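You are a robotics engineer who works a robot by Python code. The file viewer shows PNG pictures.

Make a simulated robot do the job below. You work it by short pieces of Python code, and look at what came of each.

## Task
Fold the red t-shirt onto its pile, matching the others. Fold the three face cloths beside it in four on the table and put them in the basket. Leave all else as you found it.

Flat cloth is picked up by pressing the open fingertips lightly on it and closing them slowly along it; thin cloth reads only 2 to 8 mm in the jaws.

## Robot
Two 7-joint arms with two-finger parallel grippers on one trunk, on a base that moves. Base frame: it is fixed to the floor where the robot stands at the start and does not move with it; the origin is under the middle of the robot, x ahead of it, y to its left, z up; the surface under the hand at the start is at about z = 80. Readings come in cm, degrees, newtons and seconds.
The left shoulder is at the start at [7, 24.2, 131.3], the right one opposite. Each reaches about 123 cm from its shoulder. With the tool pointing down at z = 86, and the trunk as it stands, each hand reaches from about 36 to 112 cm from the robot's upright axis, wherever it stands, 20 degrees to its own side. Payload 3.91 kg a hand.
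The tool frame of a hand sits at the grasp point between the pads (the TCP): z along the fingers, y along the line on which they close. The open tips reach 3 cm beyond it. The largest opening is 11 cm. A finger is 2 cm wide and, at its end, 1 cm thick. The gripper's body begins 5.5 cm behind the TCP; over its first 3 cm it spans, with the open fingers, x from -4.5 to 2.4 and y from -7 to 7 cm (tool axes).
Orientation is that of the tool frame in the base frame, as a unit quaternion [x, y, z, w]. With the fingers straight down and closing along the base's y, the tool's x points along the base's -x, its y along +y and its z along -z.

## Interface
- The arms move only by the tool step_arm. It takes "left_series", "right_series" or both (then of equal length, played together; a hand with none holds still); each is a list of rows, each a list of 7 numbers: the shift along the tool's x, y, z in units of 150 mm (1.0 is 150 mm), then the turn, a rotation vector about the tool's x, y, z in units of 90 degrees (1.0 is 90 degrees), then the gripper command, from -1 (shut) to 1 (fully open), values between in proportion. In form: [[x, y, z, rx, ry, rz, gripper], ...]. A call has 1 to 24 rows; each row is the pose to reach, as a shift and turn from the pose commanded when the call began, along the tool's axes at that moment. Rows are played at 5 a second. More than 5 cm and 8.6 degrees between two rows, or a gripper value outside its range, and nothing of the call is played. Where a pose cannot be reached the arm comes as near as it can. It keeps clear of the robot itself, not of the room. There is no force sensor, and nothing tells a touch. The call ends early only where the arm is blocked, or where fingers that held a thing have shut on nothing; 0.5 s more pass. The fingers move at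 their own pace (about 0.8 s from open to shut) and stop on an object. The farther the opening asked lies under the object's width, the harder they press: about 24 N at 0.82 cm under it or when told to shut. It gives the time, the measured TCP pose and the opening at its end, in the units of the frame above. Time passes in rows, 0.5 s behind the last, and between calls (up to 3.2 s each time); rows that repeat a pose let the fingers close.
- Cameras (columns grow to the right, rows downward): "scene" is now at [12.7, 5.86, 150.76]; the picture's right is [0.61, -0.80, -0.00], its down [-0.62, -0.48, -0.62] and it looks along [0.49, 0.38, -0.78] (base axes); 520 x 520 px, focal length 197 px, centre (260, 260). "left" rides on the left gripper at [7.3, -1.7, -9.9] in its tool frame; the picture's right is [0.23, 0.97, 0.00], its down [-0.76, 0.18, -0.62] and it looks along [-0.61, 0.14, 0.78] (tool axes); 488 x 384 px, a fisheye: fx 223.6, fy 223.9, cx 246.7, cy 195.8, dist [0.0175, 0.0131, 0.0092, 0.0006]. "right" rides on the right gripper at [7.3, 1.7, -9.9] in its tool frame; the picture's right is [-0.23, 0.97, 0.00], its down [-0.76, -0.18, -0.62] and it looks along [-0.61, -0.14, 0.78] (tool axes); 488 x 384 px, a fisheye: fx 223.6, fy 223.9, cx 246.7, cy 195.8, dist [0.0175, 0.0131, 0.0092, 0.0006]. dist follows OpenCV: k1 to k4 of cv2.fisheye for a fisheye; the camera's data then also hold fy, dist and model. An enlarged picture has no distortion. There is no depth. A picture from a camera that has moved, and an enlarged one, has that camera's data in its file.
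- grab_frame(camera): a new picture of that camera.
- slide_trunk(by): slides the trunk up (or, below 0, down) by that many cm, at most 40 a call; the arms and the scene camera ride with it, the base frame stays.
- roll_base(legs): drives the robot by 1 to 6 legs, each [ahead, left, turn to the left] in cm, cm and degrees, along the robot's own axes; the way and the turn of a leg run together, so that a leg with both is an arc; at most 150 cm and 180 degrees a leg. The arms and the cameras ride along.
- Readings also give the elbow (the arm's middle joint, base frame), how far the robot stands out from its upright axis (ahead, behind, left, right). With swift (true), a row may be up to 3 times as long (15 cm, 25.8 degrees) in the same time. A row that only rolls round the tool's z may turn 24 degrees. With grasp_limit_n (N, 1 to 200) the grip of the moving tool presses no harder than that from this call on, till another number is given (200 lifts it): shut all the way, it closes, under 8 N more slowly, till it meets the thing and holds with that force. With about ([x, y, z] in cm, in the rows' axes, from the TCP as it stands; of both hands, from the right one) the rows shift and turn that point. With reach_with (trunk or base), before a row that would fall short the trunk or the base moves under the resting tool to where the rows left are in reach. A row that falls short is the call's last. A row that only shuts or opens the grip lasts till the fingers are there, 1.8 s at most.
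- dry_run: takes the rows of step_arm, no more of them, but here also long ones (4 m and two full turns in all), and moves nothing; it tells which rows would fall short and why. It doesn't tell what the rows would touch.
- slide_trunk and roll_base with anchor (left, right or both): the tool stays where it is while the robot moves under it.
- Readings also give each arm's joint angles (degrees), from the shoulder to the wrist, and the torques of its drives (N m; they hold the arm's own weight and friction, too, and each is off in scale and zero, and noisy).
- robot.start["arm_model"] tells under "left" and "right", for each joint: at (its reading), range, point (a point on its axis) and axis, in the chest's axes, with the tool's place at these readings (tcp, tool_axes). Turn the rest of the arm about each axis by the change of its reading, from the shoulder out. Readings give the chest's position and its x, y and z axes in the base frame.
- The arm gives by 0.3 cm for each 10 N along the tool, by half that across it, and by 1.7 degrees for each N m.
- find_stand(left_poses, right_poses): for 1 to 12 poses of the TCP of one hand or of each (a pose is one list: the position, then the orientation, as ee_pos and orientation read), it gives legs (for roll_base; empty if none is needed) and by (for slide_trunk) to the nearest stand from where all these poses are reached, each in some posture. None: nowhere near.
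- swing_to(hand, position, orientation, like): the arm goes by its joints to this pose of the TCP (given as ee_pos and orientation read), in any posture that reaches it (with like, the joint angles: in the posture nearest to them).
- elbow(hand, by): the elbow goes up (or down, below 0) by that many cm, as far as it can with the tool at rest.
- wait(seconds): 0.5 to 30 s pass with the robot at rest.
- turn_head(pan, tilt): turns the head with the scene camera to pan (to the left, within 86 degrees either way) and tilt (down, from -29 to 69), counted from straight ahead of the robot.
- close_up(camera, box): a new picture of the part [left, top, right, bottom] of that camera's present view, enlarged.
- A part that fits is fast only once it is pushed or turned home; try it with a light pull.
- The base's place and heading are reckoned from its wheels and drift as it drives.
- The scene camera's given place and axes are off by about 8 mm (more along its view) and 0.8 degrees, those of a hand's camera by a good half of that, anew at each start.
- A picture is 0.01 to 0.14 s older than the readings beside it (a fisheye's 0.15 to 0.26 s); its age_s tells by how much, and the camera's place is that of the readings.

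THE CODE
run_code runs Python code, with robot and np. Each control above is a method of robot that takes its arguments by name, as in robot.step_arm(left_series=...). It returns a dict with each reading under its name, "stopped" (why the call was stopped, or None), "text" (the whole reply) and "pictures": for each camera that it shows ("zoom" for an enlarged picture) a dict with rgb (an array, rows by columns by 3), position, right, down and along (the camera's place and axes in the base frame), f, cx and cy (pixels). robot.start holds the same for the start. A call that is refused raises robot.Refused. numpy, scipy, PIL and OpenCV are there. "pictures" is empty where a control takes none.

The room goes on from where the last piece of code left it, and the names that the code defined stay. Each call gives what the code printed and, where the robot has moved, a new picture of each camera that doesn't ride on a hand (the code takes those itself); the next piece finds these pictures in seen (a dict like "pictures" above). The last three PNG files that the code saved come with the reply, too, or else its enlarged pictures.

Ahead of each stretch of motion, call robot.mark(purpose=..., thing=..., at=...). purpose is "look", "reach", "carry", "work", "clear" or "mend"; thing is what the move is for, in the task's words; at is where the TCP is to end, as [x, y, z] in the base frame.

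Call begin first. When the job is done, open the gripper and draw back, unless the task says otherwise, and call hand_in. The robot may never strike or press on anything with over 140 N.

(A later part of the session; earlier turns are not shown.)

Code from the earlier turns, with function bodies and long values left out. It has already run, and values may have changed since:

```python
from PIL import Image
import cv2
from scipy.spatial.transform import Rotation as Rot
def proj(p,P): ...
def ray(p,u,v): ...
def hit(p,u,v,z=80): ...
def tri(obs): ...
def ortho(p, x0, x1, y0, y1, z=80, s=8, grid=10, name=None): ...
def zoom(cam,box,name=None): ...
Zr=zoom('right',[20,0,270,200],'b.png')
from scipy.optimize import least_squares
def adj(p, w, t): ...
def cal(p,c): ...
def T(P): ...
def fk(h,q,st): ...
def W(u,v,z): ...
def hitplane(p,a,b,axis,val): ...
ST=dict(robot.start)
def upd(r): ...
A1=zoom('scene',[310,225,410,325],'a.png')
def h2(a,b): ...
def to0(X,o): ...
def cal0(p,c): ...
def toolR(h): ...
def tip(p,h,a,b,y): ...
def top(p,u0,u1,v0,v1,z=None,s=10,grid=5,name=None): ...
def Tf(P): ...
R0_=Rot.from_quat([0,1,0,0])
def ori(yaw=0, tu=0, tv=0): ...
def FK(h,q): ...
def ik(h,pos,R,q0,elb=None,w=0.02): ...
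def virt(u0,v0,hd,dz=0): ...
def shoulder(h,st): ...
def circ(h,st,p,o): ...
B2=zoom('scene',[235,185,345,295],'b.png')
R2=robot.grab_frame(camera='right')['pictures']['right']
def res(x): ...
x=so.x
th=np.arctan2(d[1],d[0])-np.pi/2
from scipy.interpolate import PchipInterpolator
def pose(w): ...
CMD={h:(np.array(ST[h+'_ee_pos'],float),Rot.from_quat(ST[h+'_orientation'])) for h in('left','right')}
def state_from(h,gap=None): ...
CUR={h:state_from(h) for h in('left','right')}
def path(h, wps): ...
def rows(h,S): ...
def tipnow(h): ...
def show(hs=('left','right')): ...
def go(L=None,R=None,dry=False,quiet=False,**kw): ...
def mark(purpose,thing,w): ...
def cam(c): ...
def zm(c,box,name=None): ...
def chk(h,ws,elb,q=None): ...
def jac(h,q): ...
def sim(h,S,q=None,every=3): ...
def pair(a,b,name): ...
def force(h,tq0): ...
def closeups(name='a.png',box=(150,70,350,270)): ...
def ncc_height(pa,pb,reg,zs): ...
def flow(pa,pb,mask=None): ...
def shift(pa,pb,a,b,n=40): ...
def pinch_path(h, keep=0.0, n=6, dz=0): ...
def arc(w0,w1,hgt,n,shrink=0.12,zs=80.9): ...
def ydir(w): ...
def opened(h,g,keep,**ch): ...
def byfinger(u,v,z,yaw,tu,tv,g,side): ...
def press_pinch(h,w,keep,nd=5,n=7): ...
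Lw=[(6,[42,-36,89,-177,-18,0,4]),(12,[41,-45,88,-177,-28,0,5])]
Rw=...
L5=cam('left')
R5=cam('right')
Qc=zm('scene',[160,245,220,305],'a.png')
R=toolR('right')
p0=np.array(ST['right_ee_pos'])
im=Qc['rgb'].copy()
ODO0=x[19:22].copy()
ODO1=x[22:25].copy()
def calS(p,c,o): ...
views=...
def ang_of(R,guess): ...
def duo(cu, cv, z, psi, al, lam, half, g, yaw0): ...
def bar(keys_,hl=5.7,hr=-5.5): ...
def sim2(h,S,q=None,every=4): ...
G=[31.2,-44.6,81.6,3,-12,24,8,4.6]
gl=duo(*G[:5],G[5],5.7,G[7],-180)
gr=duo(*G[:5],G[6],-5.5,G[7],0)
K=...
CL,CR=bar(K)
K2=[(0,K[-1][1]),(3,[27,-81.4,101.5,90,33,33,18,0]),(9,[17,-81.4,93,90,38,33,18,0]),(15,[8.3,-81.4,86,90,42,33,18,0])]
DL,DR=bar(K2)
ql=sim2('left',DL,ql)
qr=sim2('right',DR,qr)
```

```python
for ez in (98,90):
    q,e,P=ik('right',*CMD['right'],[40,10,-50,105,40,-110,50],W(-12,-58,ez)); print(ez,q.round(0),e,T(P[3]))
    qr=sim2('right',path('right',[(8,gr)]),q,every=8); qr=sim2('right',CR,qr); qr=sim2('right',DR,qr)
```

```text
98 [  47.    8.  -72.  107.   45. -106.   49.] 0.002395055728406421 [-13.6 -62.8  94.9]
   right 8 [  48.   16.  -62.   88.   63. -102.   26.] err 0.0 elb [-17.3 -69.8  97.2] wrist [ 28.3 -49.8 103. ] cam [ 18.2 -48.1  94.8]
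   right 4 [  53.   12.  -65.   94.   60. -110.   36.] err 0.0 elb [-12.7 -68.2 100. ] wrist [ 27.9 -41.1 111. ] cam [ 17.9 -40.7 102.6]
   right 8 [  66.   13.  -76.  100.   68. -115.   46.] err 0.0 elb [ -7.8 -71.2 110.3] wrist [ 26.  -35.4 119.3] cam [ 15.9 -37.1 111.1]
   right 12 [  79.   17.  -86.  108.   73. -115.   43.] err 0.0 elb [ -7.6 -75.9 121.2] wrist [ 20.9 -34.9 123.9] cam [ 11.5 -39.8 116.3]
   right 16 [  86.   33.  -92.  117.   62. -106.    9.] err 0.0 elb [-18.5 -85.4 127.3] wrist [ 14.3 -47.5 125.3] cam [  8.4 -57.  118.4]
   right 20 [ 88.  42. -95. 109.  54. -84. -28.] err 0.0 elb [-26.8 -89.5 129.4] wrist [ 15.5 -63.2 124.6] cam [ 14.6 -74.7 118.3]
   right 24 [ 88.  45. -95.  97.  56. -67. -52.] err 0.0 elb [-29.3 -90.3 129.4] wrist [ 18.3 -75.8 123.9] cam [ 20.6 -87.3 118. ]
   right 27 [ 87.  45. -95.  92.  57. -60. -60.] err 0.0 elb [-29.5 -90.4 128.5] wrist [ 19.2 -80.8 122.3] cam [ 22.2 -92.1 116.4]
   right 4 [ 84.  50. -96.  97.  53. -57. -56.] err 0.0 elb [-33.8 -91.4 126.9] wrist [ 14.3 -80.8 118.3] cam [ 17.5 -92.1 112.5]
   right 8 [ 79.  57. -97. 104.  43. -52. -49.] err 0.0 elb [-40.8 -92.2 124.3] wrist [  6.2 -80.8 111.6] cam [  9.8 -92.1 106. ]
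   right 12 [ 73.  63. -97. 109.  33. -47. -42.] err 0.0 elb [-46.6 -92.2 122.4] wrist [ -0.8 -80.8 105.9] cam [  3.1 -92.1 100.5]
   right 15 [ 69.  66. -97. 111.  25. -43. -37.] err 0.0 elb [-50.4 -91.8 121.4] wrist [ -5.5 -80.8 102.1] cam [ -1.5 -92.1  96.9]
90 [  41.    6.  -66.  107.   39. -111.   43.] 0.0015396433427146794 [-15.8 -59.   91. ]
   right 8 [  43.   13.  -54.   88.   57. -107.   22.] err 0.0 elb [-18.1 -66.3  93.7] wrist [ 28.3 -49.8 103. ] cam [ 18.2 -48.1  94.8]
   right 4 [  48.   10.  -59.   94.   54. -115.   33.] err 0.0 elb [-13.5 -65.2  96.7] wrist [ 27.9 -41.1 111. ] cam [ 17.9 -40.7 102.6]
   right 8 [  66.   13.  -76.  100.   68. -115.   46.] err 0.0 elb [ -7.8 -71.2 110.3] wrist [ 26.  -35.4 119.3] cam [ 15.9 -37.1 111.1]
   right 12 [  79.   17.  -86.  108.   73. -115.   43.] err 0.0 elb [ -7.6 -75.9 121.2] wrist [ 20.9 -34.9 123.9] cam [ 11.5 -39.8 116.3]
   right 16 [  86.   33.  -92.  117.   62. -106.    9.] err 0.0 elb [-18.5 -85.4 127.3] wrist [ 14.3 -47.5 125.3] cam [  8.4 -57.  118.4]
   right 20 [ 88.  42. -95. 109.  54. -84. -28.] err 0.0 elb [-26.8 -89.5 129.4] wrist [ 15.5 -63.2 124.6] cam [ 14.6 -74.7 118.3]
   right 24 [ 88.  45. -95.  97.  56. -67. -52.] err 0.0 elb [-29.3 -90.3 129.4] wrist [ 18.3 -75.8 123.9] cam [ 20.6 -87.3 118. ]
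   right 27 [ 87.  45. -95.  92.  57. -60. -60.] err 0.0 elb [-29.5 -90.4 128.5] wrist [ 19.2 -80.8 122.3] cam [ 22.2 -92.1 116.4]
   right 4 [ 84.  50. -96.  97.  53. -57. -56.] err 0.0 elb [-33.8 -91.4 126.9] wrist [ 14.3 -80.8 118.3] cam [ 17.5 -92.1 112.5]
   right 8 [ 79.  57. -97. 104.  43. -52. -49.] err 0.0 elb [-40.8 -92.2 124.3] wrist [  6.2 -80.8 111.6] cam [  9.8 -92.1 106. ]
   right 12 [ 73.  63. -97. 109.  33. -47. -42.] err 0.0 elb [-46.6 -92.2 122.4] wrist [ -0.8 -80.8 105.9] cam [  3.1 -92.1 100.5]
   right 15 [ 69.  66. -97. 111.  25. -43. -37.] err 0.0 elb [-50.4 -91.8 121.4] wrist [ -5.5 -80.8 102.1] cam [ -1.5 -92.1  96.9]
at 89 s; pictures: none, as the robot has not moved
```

```python
sv=dict(ST); qs={h:list(ST[h+'_joint angles']) for h in('left','right')}
import io,contextlib
for k in range(1,7):
    ST['chest position']=(np.array(sv['chest position'])+(W(0,12,0)-W(0,0,0))*k/6).tolist()
    for h in qs:
        with contextlib.redirect_stdout(io.StringIO()): qs[h]=sim(h,np.array([CUR[h]]),qs[h])
for h,g_,C_,D_ in(('left',gl,CL,DL),('right',gr,CR,DR)):
    q=sim2(h,path(h,[(8,g_)]),qs[h],every=8); q=sim2(h,C_,q,every=5); q=sim2(h,D_,q,every=5)
print(circ('right',ST,(37,-72,84),(0,0)),circ('right',ST,(54,-72,84),(0,0)),circ('left',ST,(54,-72,84),(0,0)))
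ST.update(sv)
```

```text
left 8 [  64.   13.  -73.   52.   83. -101. -106.] err 0.0 elb [ 25.3  -2.9 109.2] wrist [ 46.7 -47.4 101.1] cam [ 50.6 -45.1  88.8]
   left 5 [  63.   26.  -66.   74.   87.  -98. -102.] err 0.0 elb [ 28.6   9.1 110. ] wrist [ 46.3 -37.7 110.9] cam [ 50.4 -38.   98.4]
   left 10 [ 60.  34. -58.  91.  92. -90. -94.] err 0.0 elb [ 28.8  17.  109.8] wrist [ 42.1 -30.3 119.7] cam [ 46.2 -33.5 107.7]
   left 15 [ 57.  30. -57. 104.  74. -73. -56.] err 0.0 elb [ 27.6  14.7 107.2] wrist [ 29.8 -32.9 122.4] cam [ 35.5 -35.6 110.9]
   left 20 [ 59.  16. -60.  96.  42. -73. -19.] err 0.0 elb [ 24.8   1.1 105.6] wrist [ 21.6 -46.3 121.4] cam [ 28.6 -46.3 110.2]
   left 25 [ 63.   2. -62.  77.  27. -73.  -6.] err 0.0 elb [ 20.3 -11.5 108.1] wrist [ 19.9 -60.1 120.2] cam [ 27.1 -58.3 109.4]
   left 27 [ 64.  -1. -63.  71.  25. -70.  -6.] err 0.0 elb [ 19.  -14.1 108.9] wrist [ 20.  -63.1 119.1] cam [ 27.3 -61.  108.4]
   left 5 [ 60.  -2. -67.  75.  19. -71.  -1.] err 0.0 elb [ 17.  -13.8 105.4] wrist [ 13.4 -63.1 113.6] cam [ 21.1 -61.  103.2]
   left 10 [ 54.  -4. -73.  78.   8. -72.   6.] err 0.0 elb [ 13.3 -14.1 101. ] wrist [  3.7 -63.1 105.5] cam [ 12.2 -61.   95.7]
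   left 15 [ 50.  -7. -79.  77.   0. -73.  12.] err 0.0 elb [  9.5 -14.9  97.9] wrist [ -4.2 -63.1  99.1] cam [  4.9 -61.   89.8]
   right 8 [ 73.  27. -94.  83.  90. -79.  21.] err 0.0 elb [-16.  -69.3 115.8] wrist [ 28.3 -49.8 103. ] cam [ 18.2 -48.1  94.8]
   right 5 [ 80.  24. -97.  93.  85. -87.  36.] err 0.0 elb [-12.2 -68.3 122.1] wrist [ 27.9 -39.7 113. ] cam [ 17.8 -39.7 104.5]
   right 10 [ 90.  23. -99. 103.  83. -98.  43.] err 0.0 elb [-11.  -68.3 130.2] wrist [ 23.9 -33.2 122.3] cam [ 13.9 -36.2 114.3]
   right 15 [  97.   37. -105.  113.   69.  -94.   10.] err 0.0 elb [-22.4 -75.4 135.9] wrist [ 15.3 -44.2 125.3] cam [  8.4 -52.9 118.3]
   right 20 [  99.   46. -109.  101.   60.  -70.  -35.] err 0.0 elb [-30.7 -78.6 136. ] wrist [ 15.5 -63.2 124.6] cam [ 14.6 -74.7 118.3]
   right 25 [  96.   46. -108.   83.   68.  -52.  -66.] err 0.0 elb [-30.2 -78.6 134.2] wrist [ 18.7 -77.8 123.5] cam [ 21.3 -89.2 117.5]
   right 27 [  95.   45. -108.   79.   70.  -48.  -71.] err 0.0 elb [-29.6 -78.4 133.3] wrist [ 19.2 -80.8 122.3] cam [ 22.2 -92.1 116.4]
   right 5 [  92.   52. -109.   87.   63.  -44.  -65.] err 0.0 elb [-35.4 -79.9 131.3] wrist [ 12.5 -80.8 116.8] cam [ 15.8 -92.1 111. ]
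   right 10 [  86.   60. -109.   95.   49.  -36.  -55.] err 0.0 elb [-43.6 -80.8 127.9] wrist [  2.6 -80.8 108.6] cam [  6.3 -92.1 103.2]
   right 15 [  79.   67. -108.   99.   35.  -30.  -46.] err 0.0 elb [-49.9 -80.4 125.2] wrist [ -5.5 -80.8 102.1] cam [ -1.5 -92.1  96.9]
(98, -66) (113, -50) (118, -30)
at 89 s; pictures: none, as the robot has not moved
```

```python
Sa=cam('scene'); Za=zm('scene',[100,180,360,440]); La=cam('left'); Ra=cam('right')
a=np.radians(np.degrees(th)+90-ST['robot x, y, heading'][2])
mark('reach','red t-shirt, its fold',gr)
r=upd(robot.roll_base(legs=[[float(11*np.cos(a)),float(11*np.sin(a)),0]],anchor='both')); print(r['text']); show()
Lb=cam('left'); Rb=cam('right')
Image.fromarray(np.hstack([top(La,0,50,-80,-20,z=80.9,s=10),top(Lb,0,50,-80,-20,z=80.9,s=10)])).save('a.png')
Image.fromarray(np.hstack([top(Ra,0,50,-60,0,z=80.9,s=10),top(Rb,0,50,-60,0,z=80.9,s=10)])).save('b.png')
```

```text
clock: 91.6
left_ee_pos: [87.3, 46.88, 90.11]
left_orientation: [0.945, 0.217, -0.239, 0.044]
left_finger_gap: 4.83
left_joint angles: [65.5, 16.9, -67.5, 56.8, 88.2, -99.2, -108.8]
left_joint torques: [55.06, 1.52, 12.42, 3.56, 0.82, -0.47, -0.11]
left_elbow: [55.8, 82.5, 110.7]
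right_ee_pos: [59.16, 55.95, 89.33]
right_orientation: [-0.225, 0.973, 0.009, 0.043]
right_finger_gap: 0.41
right_joint angles: [75.5, 20.1, -99.1, 108.6, 67.3, -78.7, 57.9]
right_joint torques: [50.69, 1.25, 15.54, 3.62, 0.57, 0.49, 0.26]
right_elbow: [46.9, 7.0, 117.7]
trunk travel left (down, up): [-75.8, 18.2]
robot x, y, heading: [-4.34, 53.91, -8.1]
stands out: [106.0, 27.0, 46.0, 47.0]
chest position: [-2.79, 53.81, 131.22]
chest axes: [[0.9902, -0.1394, -0.0117], [0.1394, 0.9902, -0.0004], [0.0117, -0.0012, 0.9999]]
head pan, tilt: [-8.0, 48.0]
left tip [ 41.05 -44.95  88.08] cmd [  41.  -45.   88. -177.  -28.    0.    5.] gap 4.83 elbow [2.700e+01 1.000e-01 1.107e+02] q [65.5, 16.9, -67.5, 56.8, 88.2, -99.2, -108.8] tq [55.06, 1.52, 12.42, 3.56, 0.82, -0.47, -0.11]
right tip [ 19.97 -25.6   87.04] cmd [ 20.  -25.5  87.    3.    5.    0.    0.5] gap 0.41 elbow [-10.6 -65.9 117.7] q [75.5, 20.1, -99.1, 108.6, 67.3, -78.7, 57.9] tq [50.69, 1.25, 15.54, 3.62, 0.57, 0.49, 0.26]
at 92 s; pictures: scene, a.png, b.png
```

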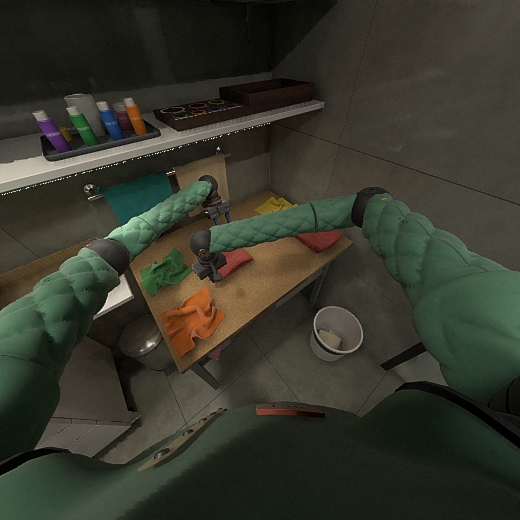

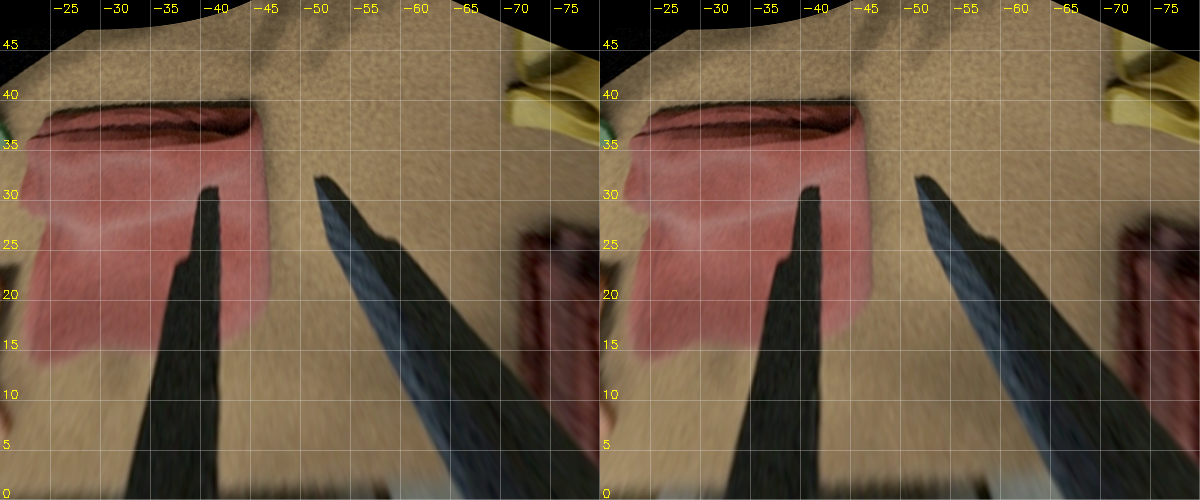

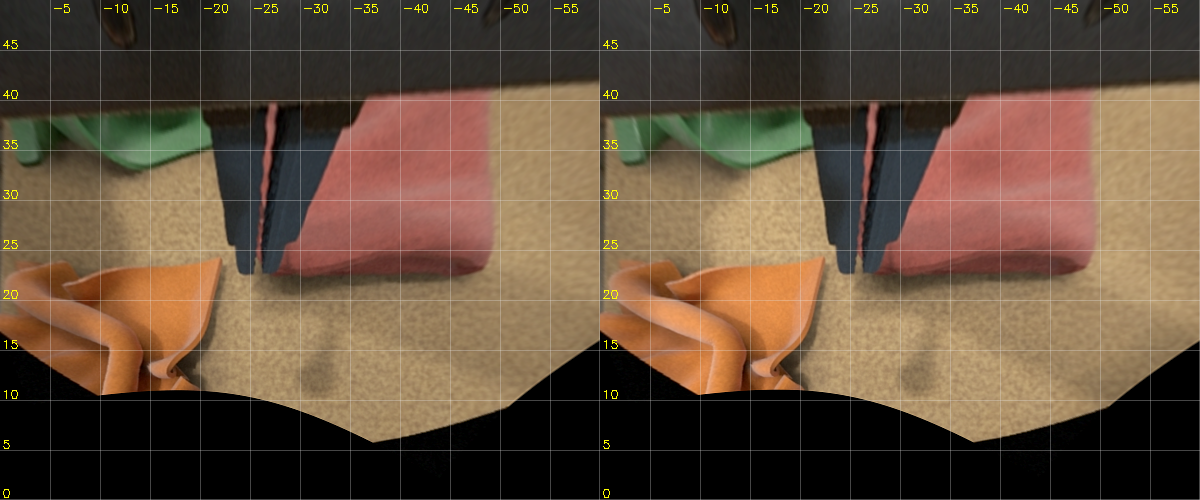

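```python
def drift(pa,pb,reg):
    a=top(pa,*reg,z=80.9,s=12,grid=0).mean(2).astype(np.float32); b=top(pb,*reg,z=80.9,s=12,grid=0).mean(2).astype(np.float32)
    (dx,dy),c=cv2.phaseCorrelate(a,b,cv2.createHanningWindow(a.shape[::-1],cv2.CV_32F)); return np.round([-dy/12,-dx/12,c],2)
d1=drift(La,Lb,(34,46,-75,-55)); d2=drift(Ra,Rb,(12,27,-24,-8)); d3=drift(La,Lb,(36,48,-52,-30)); print(d1,d2,d3)
dd=(d1[:2]+d2[:2])/2
O=W(dd[0],dd[1],0)
for h in CUR: CUR[h][:2]-=dd
hv=lambda w,dz: np.r_[w[:2],w[2]+dz,w[3:]]
Lw=[(9,hv(gl,3.6))]; Rw=[(5,[23,-37,88,3.5,-2,6,3]),(9,hv(gr,3.6))]
go(Lw,Rw,dry=True)
go(Lw,Rw)
L5=cam('left'); R5=cam('right'); pair(L5,R5,'a.png')
Image.fromarray(np.hstack([top(L5,18,46,-54,-30,z=82,s=20,grid=2),top(R5,18,46,-54,-30,z=82,s=20,grid=2)])).save('c.png')
Q=zm('scene',[190,215,290,315],'b.png')
```

```text
[ 0.08 -0.01  0.48] [ 0.11 -0.3   0.89] [ 0.17 -0.23  0.92]
left max step 0.6 cm 1.3 deg, rows 9
right max step 2.7 cm 2.3 deg, rows 9
every row is in reach
left tip [ 36.84 -44.15  85.37] cmd [  36.89  -44.3    85.2  -174.44  -24.73   10.01    4.6 ] gap 4.52 elbow [ 26.4  -0.5 109.9] q [64.8, 15.9, -71.7, 60.3, 84.5, -103.0, -100.4] tq [53.6, 0.36, 13.1, 3.22, 0.75, -0.58, -0.13]
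right tip [ 25.71 -44.9   85.18] cmd [ 25.71 -44.89  85.2    3.84  -8.67  11.48   4.6 ] gap 4.62 elbow [-16.2 -70.  117.7] q [74.2, 27.4, -93.7, 86.8, 90.5, -79.8, 23.8] tq [56.96, 3.88, 16.02, 1.91, 0.78, 0.37, 0.28]
at 95 s; pictures: scene, a.png, c.png, b.png
```

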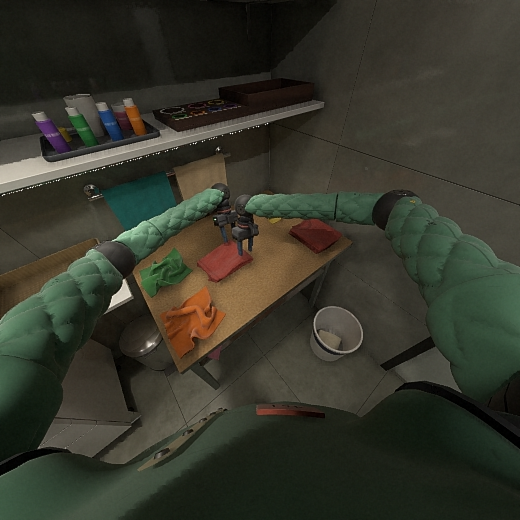

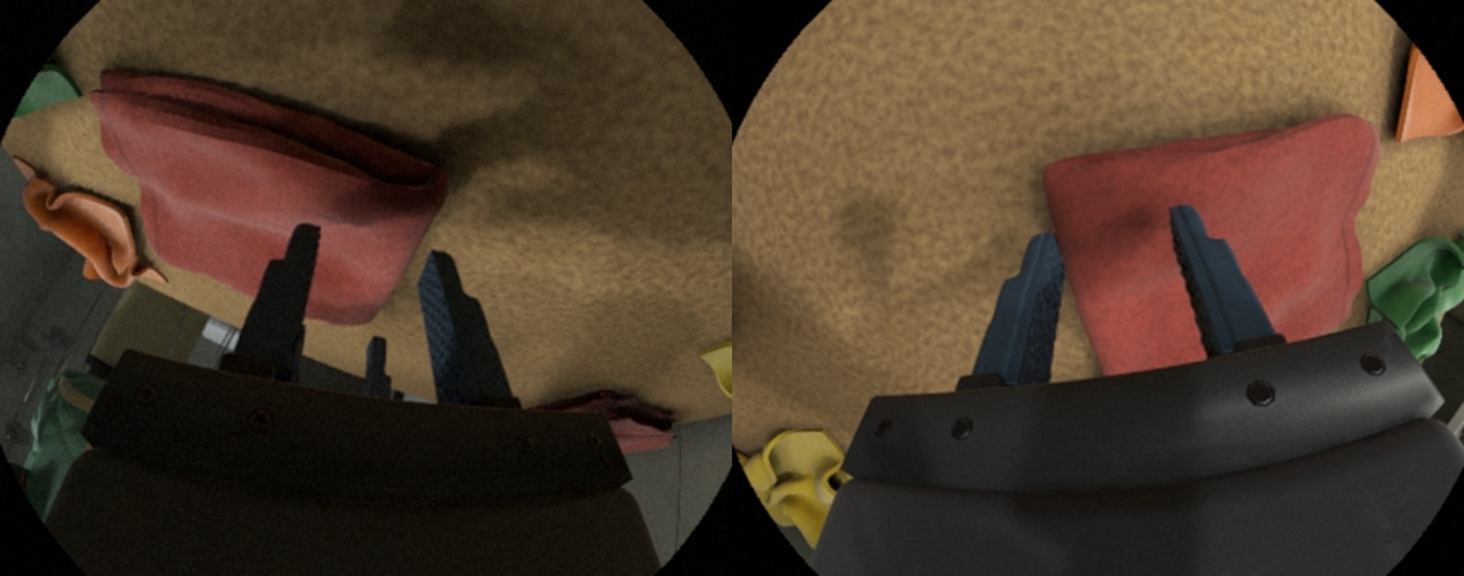

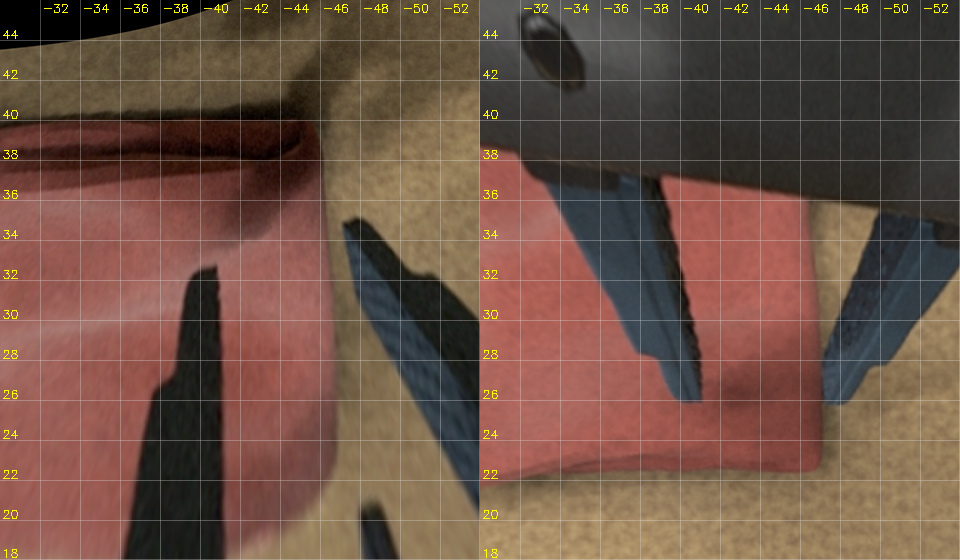

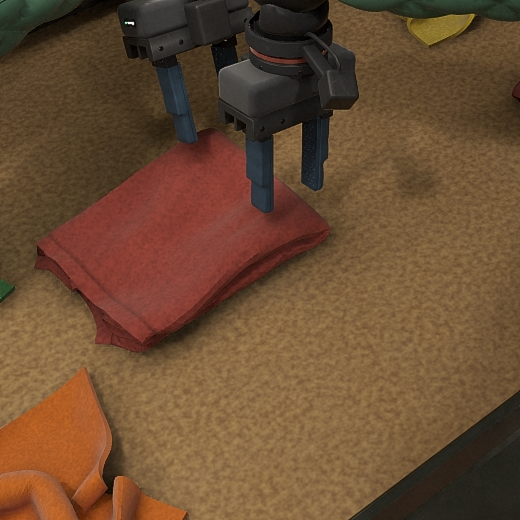

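```python
gl=duo(31.3,-44.95,81.4,3.5,-4,24,5.7,4.6,-180); gr=duo(31.3,-44.95,81.3,3.5,-4,8,-5.5,4.6,0)
def press_pinch(h,w,keep,nd=5,n=7,dz=0):
    w=np.array(w,float); up=w.copy(); up[2]+=1.0
    S=path(h,[(nd-2,up),(nd,w)]); sv=CUR[h].copy(); CUR[h]=w.copy(); P=pinch_path(h,keep,n=n,dz=dz); CUR[h]=sv
    return np.vstack([S,S[-1:],P])
go(press_pinch('left',gl,-1,dz=-.1),press_pinch('right',gr,+1,dz=-.1))
closeups(); Q=zm('scene',[200,225,270,295],'b.png')
```

```text
left tip [ 36.83 -42.51  81.79] cmd [  36.86  -42.51   81.45 -175.65  -24.2     2.29    0.  ] gap 0.78 elbow [ 26.3   3.7 107.3] q [61.2, 19.8, -70.3, 64.6, 84.2, -95.0, -103.5] tq [48.28, 3.97, 10.87, 1.93, 0.27, -0.94, -0.1]
right tip [ 25.79 -43.37  81.65] cmd [ 25.68 -43.19  81.35   3.78  -8.23   3.48   0.  ] gap 0.83 elbow [-13.8 -68.2 117.3] q [74.6, 24.2, -98.1, 86.8, 83.4, -79.5, 29.2] tq [49.43, 0.47, 11.7, 3.33, 1.56, 0.71, 0.19]
at 98 s; pictures: scene, a.png, b.png
```

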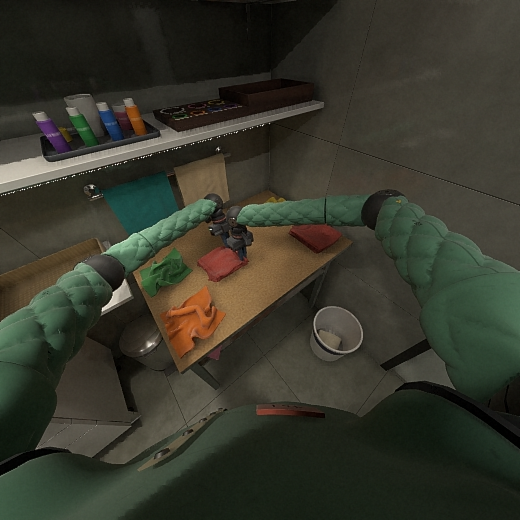

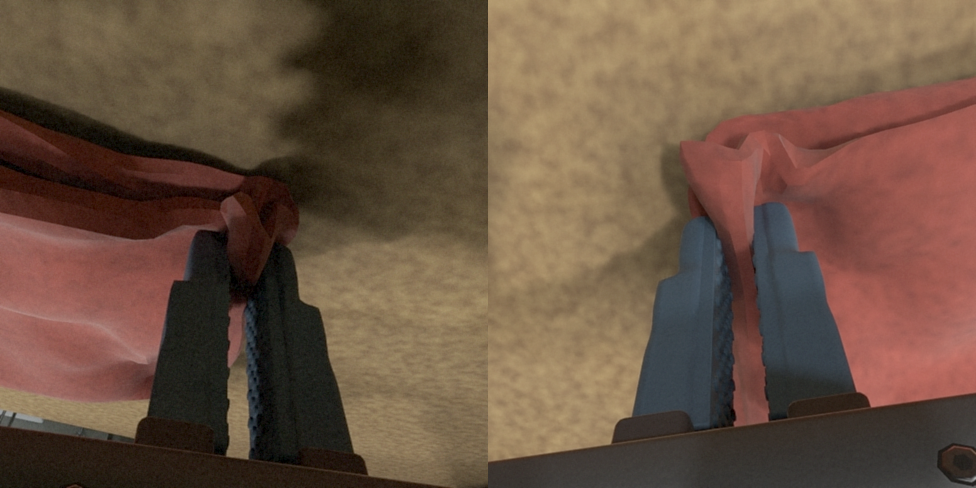

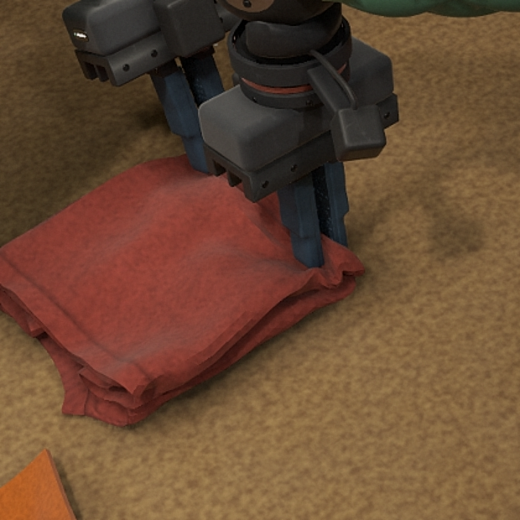

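```python
K=[(0,[31.27,-42.85,81.4,3.5,-4,24,8,0]),(5,[31,-39.5,90.5,3.5,0,24,8,0]),(11,[27.5,-37.5,101.5,8,8,26,10,0]),(17,[21,-52,105.5,45,20,30,14,0]),(24,[28,-75,106,85,28,33,18,0]),(28,[30,-81.4,105,90,30,33,18,0])]
CL,CR=bar(K)
go(CL,CR,dry=True)
mark('carry','red t-shirt',duo(8,-81.4,86,90,42,33,5.7,0,-180))
go(CL[:12],CR[:12])
pair(cam('left'),cam('right'),'a.png'); Q=zm('scene',[160,170,300,310],'b.png')
```

```text
left max step 3.5 cm 7.8 deg, rows 28
right max step 4.4 cm 7.8 deg, rows 28
every row is in reach
left tip [ 32.05 -36.82 102.62] cmd [  32.09  -37.12  102.46 -171.47  -24.47  -13.94    0.  ] gap 0.77 elbow [ 29.2  16.3 110.9] q [61.8, 33.6, -58.8, 93.7, 92.7, -93.3, -85.8] tq [47.89, 6.06, 16.15, 1.92, 0.62, -0.14, -0.16]
right tip [ 20.98 -39.25 102.48] cmd [ 21.09 -39.22 102.46   9.94  -8.56 -11.5    0.  ] gap 0.78 elbow [-12.5 -69.4 129.9] q [88.9, 24.6, -96.6, 104.3, 85.9, -97.3, 39.2] tq [53.85, 1.95, 16.03, -0.75, 0.73, 0.06, 0.15]
at 102 s; pictures: scene, a.png, b.png
```

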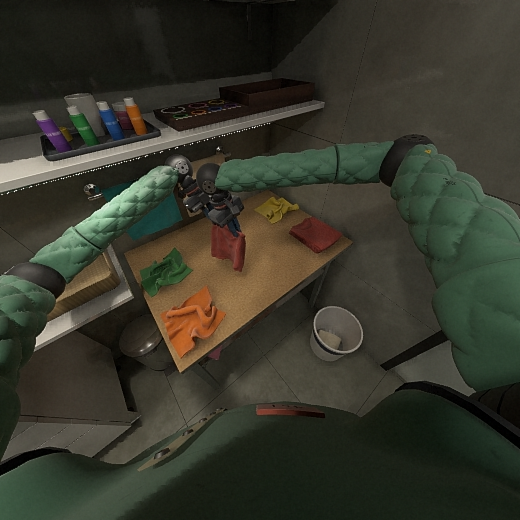

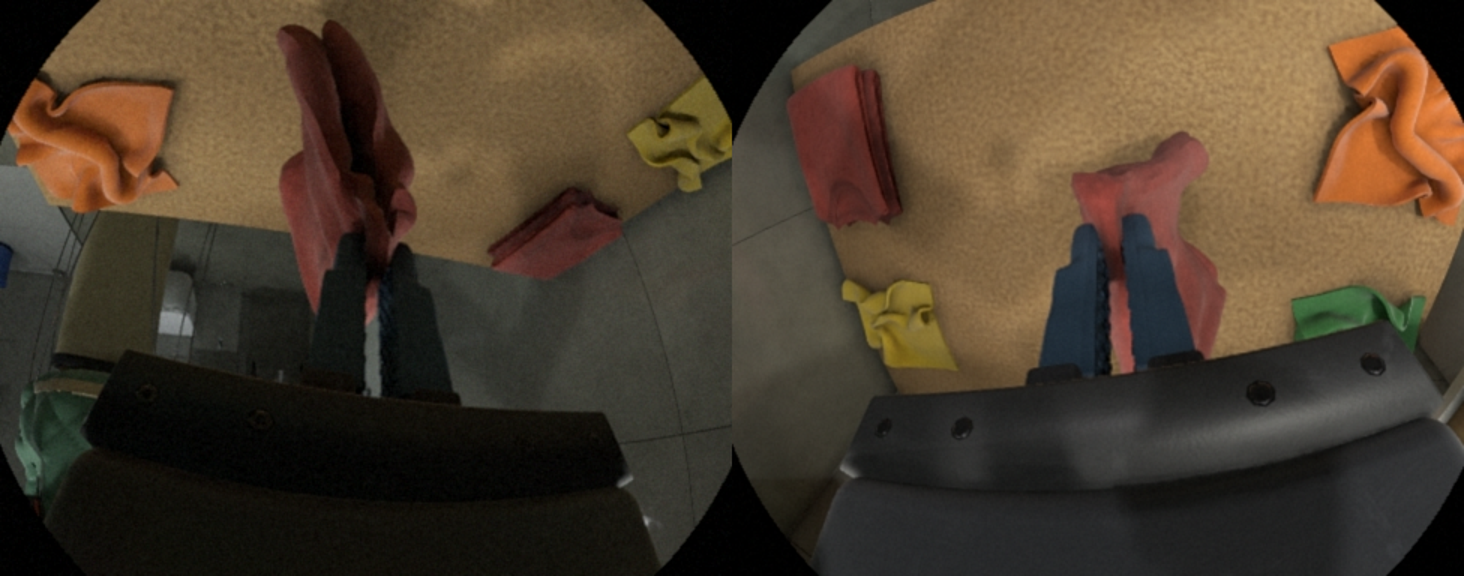

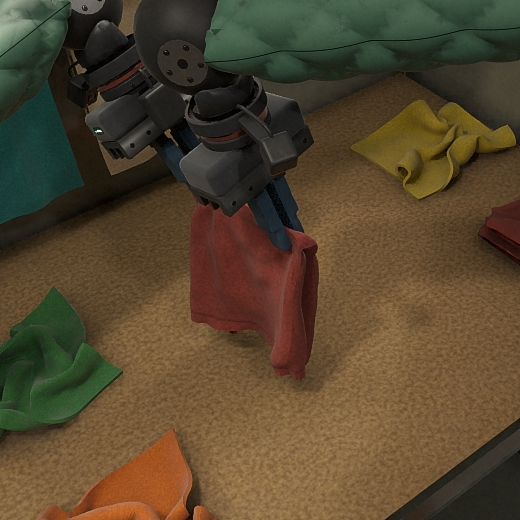

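```python
print([T(hitplane(Q,a,b,'v',vv)) for a,b,vv in [(234,333,-38),(298,377,-39.5),(191,320,-36),(276,372,-37.5)]])
go(CL[12:],CR[12:])
L5=cam('left'); R5=cam('right'); pair(L5,R5,'a.png'); Q=zm('scene',[250,150,370,270],'b.png')
```

```text
[array([ 38.1, -38. ,  74.1]), array([ 24.3, -39.5,  76.7]), array([ 48.7, -36. ,  69.3]), array([ 26.2, -37.5,  77.4])]
left tip [ 29.84 -75.59 105.36] cmd [ 30.   -75.7  105.   -99.08  26.49 -34.41   0.  ] gap 0.75 elbow [ 20.1 -14.1 110.6] q [66.0, -0.1, -63.9, 72.9, 29.1, -71.6, -4.4] tq [51.88, -6.66, 13.69, 5.06, -0.06, 0.17, -0.12]
right tip [ 29.72 -87.07 104.96] cmd [ 30.   -86.9  105.    85.14  28.97 -18.83   0.  ] gap 0.77 elbow [-30.6 -78.8 132.9] q [94.0, 46.3, -104.4, 81.7, 68.8, -52.5, -70.5] tq [55.09, 1.16, 16.31, -4.32, -0.01, 0.83, 0.18]
at 107 s; pictures: scene, a.png, b.png
```

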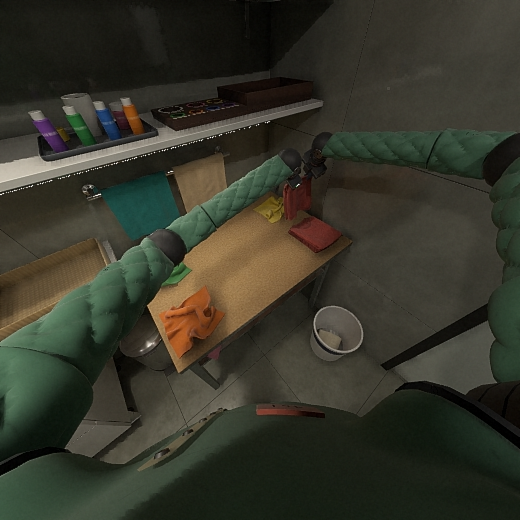

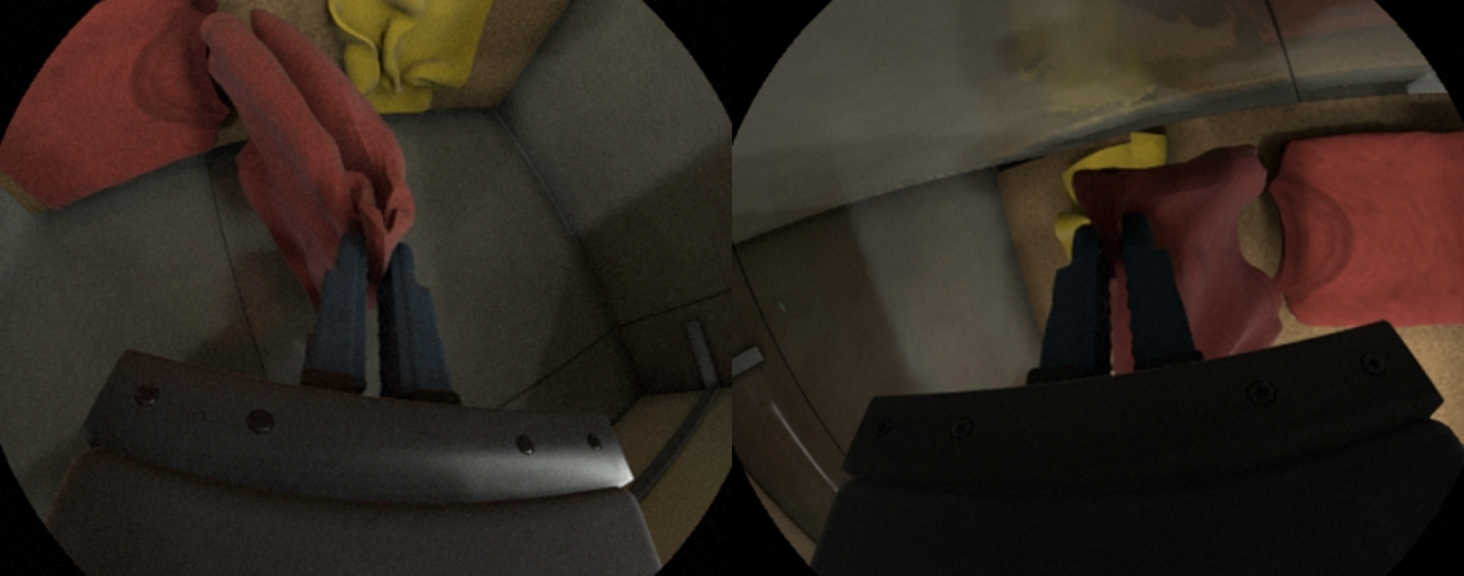

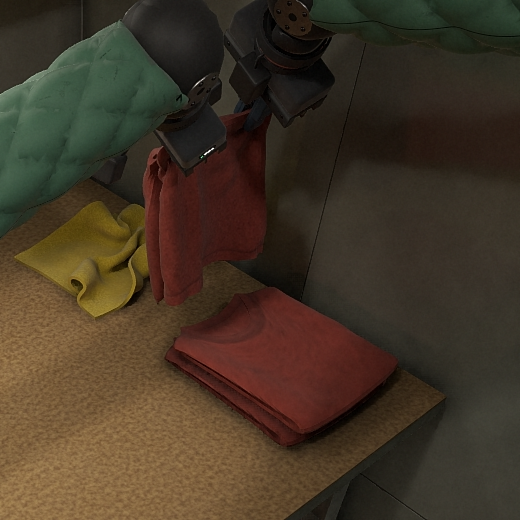

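```python
h3=lambda a,b:((a+.5)/1.5-.5,(b+.5)/1.5-.5)
for n,o in dict(hemL=[(Q,172,305),(L5,*h3(210,18))],shL=[(Q,156,302),(L5,*h3(258,10))],hemR=[(Q,260,254),(R5,*h3(1255-732,150))],topL=[(Q,148,152),(L5,*h3(412,203))],topR=[(Q,272,113),(R5,*h3(1076-732,172))]).items():
    X,e=tri(o); print(n,T(X),e)
Image.fromarray(np.hstack([top(Q,0,36,-98,-66,z=84.3,s=15,grid=2),top(R5,0,36,-98,-66,z=84.3,s=15,grid=2),top(L5,0,36,-98,-66,z=84.3,s=15,grid=2)])).save('a.png')
```

```text
hemL [ 25.5 -72.5  89.6] [array([ 0.3, -0.1]), array([ 0.1, -0.4])]
shL [ 28.6 -73.2  87.9] [array([ 1. , -0.3]), array([ 0.6, -1.1])]
hemR [ 26.5 -89.4  88.3] [array([3.9, 1.2]), array([-3.3,  2.5])]
topL [ 31.3 -72.7 105.2] [array([1.4, 5.7]), array([8.1, 6.6])]
topR [ 30.1 -90.2 105.1] [array([-1.7, -2.3]), array([ 4.8, -2.2])]
at 107 s; pictures: a.png
```

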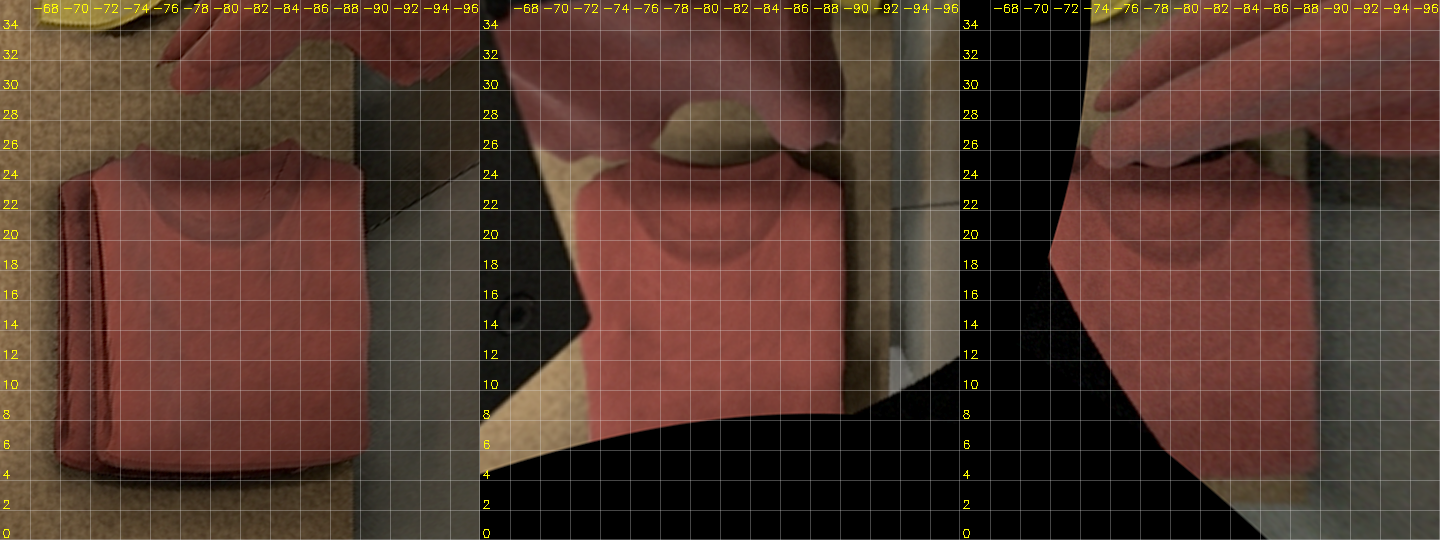

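```python
K2=[(0,K[-1][1]),(2,[32.3,-81.3,103.5,90,30,33,18,0]),(5,[32,-81.3,98.6,90,32,33,18,0]),(8,[26.5,-81.3,98,90,34,33,18,0]),(11,[20,-81.3,96.3,90,37,33,18,0]),(15,[12.8,-81.3,91.5,90,41,33,18,0]),(20,[7.9,-81.3,86.5,90,44,33,18,0])]
DL,DR=bar(K2); go(DL,DR,dry=True)
go(DL,DR)
L5=cam('left'); R5=cam('right'); pair(L5,R5,'a.png'); Q=zm('scene',[270,180,370,280],'b.png')
Image.fromarray(np.hstack([top(Q,0,36,-98,-66,z=86,s=15,grid=2),top(R5,0,36,-98,-66,z=86,s=15,grid=2),top(L5,0,36,-98,-66,z=86,s=15,grid=2)])).save('c.png')
```

```text
left max step 2.4 cm 1.1 deg, rows 20
right max step 2.4 cm 1.1 deg, rows 20
every row is in reach
left tip [  7.82 -75.45  86.85] cmd [   7.9   -75.6    86.5  -103.65   38.64  -36.12    0.  ] gap 0.75 elbow [ 10.9 -15.4  99.4] q [52.7, -6.0, -81.2, 79.2, 0.4, -75.2, 13.3] tq [41.11, -13.65, 12.87, 6.91, -0.23, -0.2, -0.15]
right tip [  7.75 -86.86  86.43] cmd [  7.9  -86.8   86.5   82.68  42.42 -19.84   0.  ] gap 0.77 elbow [-51.8 -80.3 124. ] q [74.0, 67.8, -102.4, 101.3, 30.0, -31.0, -42.3] tq [36.85, 11.36, 15.17, 0.13, 0.11, 0.55, 0.24]
at 113 s; pictures: scene, a.png, b.png, c.png
```

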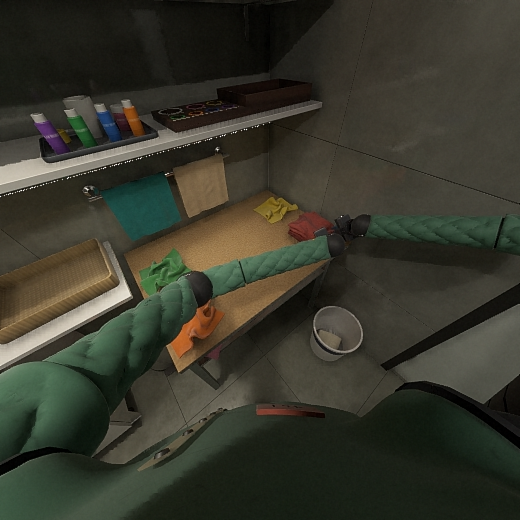

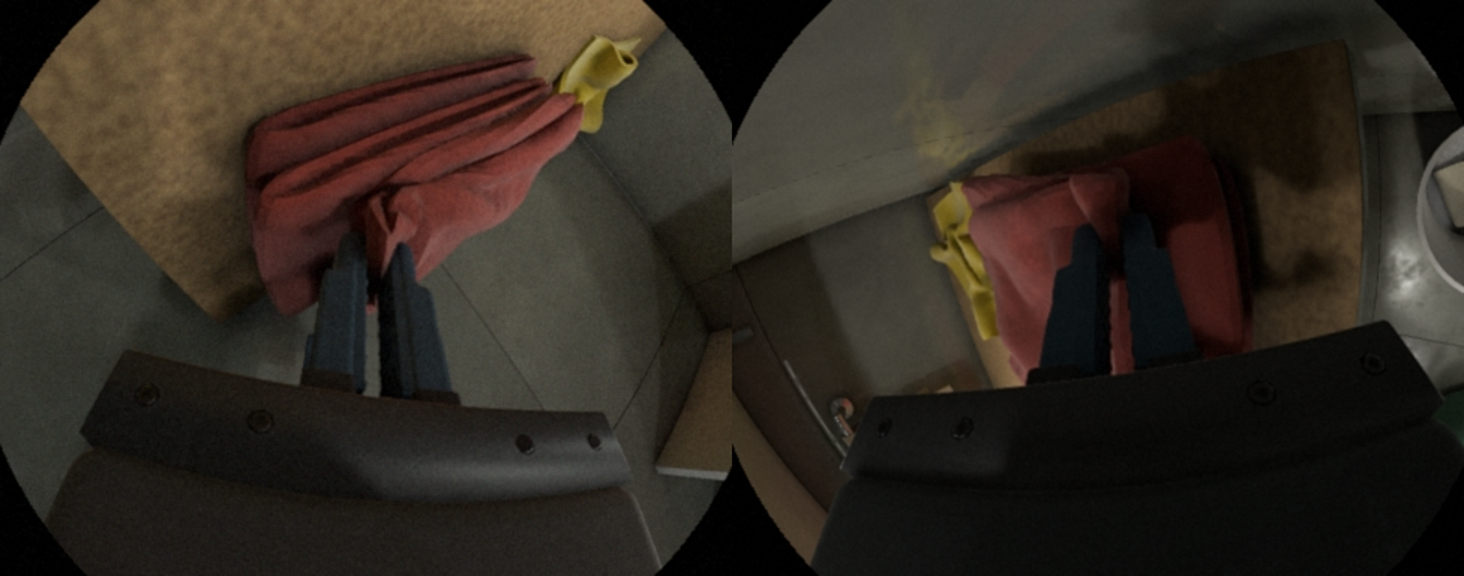

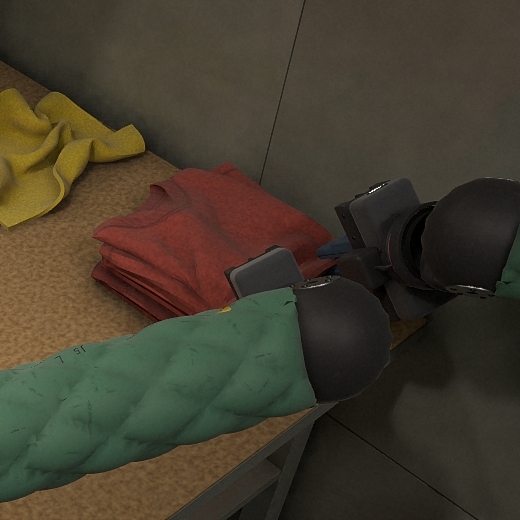

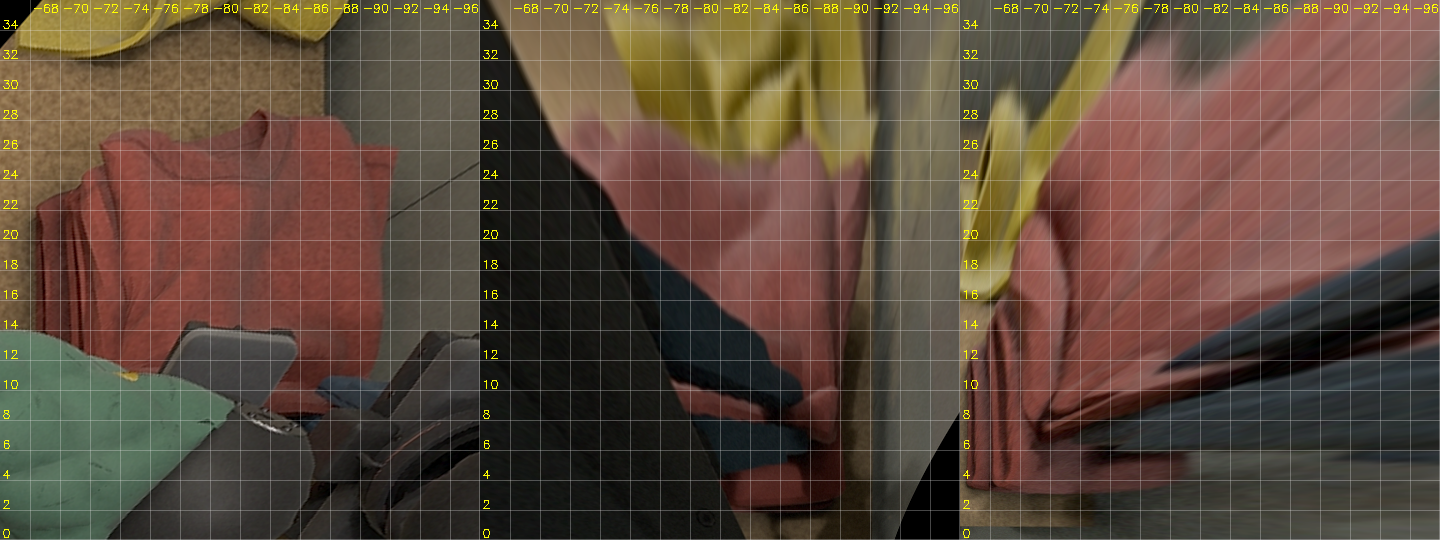

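```python
def bright(p,name,n=900,g=.65): Image.fromarray(np.clip(255*(p['rgb']/255.)**g,0,255).astype(np.uint8)).resize((n,n),Image.BICUBIC).save(name)
Q=zm('scene',[283,198,341,256]); bright(Q,'a.png')
Zl5=zm('left',[150,20,410,230]); bright(Zl5,'b.png')
Zr5=zm('right',[130,70,360,270]); bright(Zr5,'c.png')
```

```text
at 113 s; pictures: a.png, b.png, c.png
```

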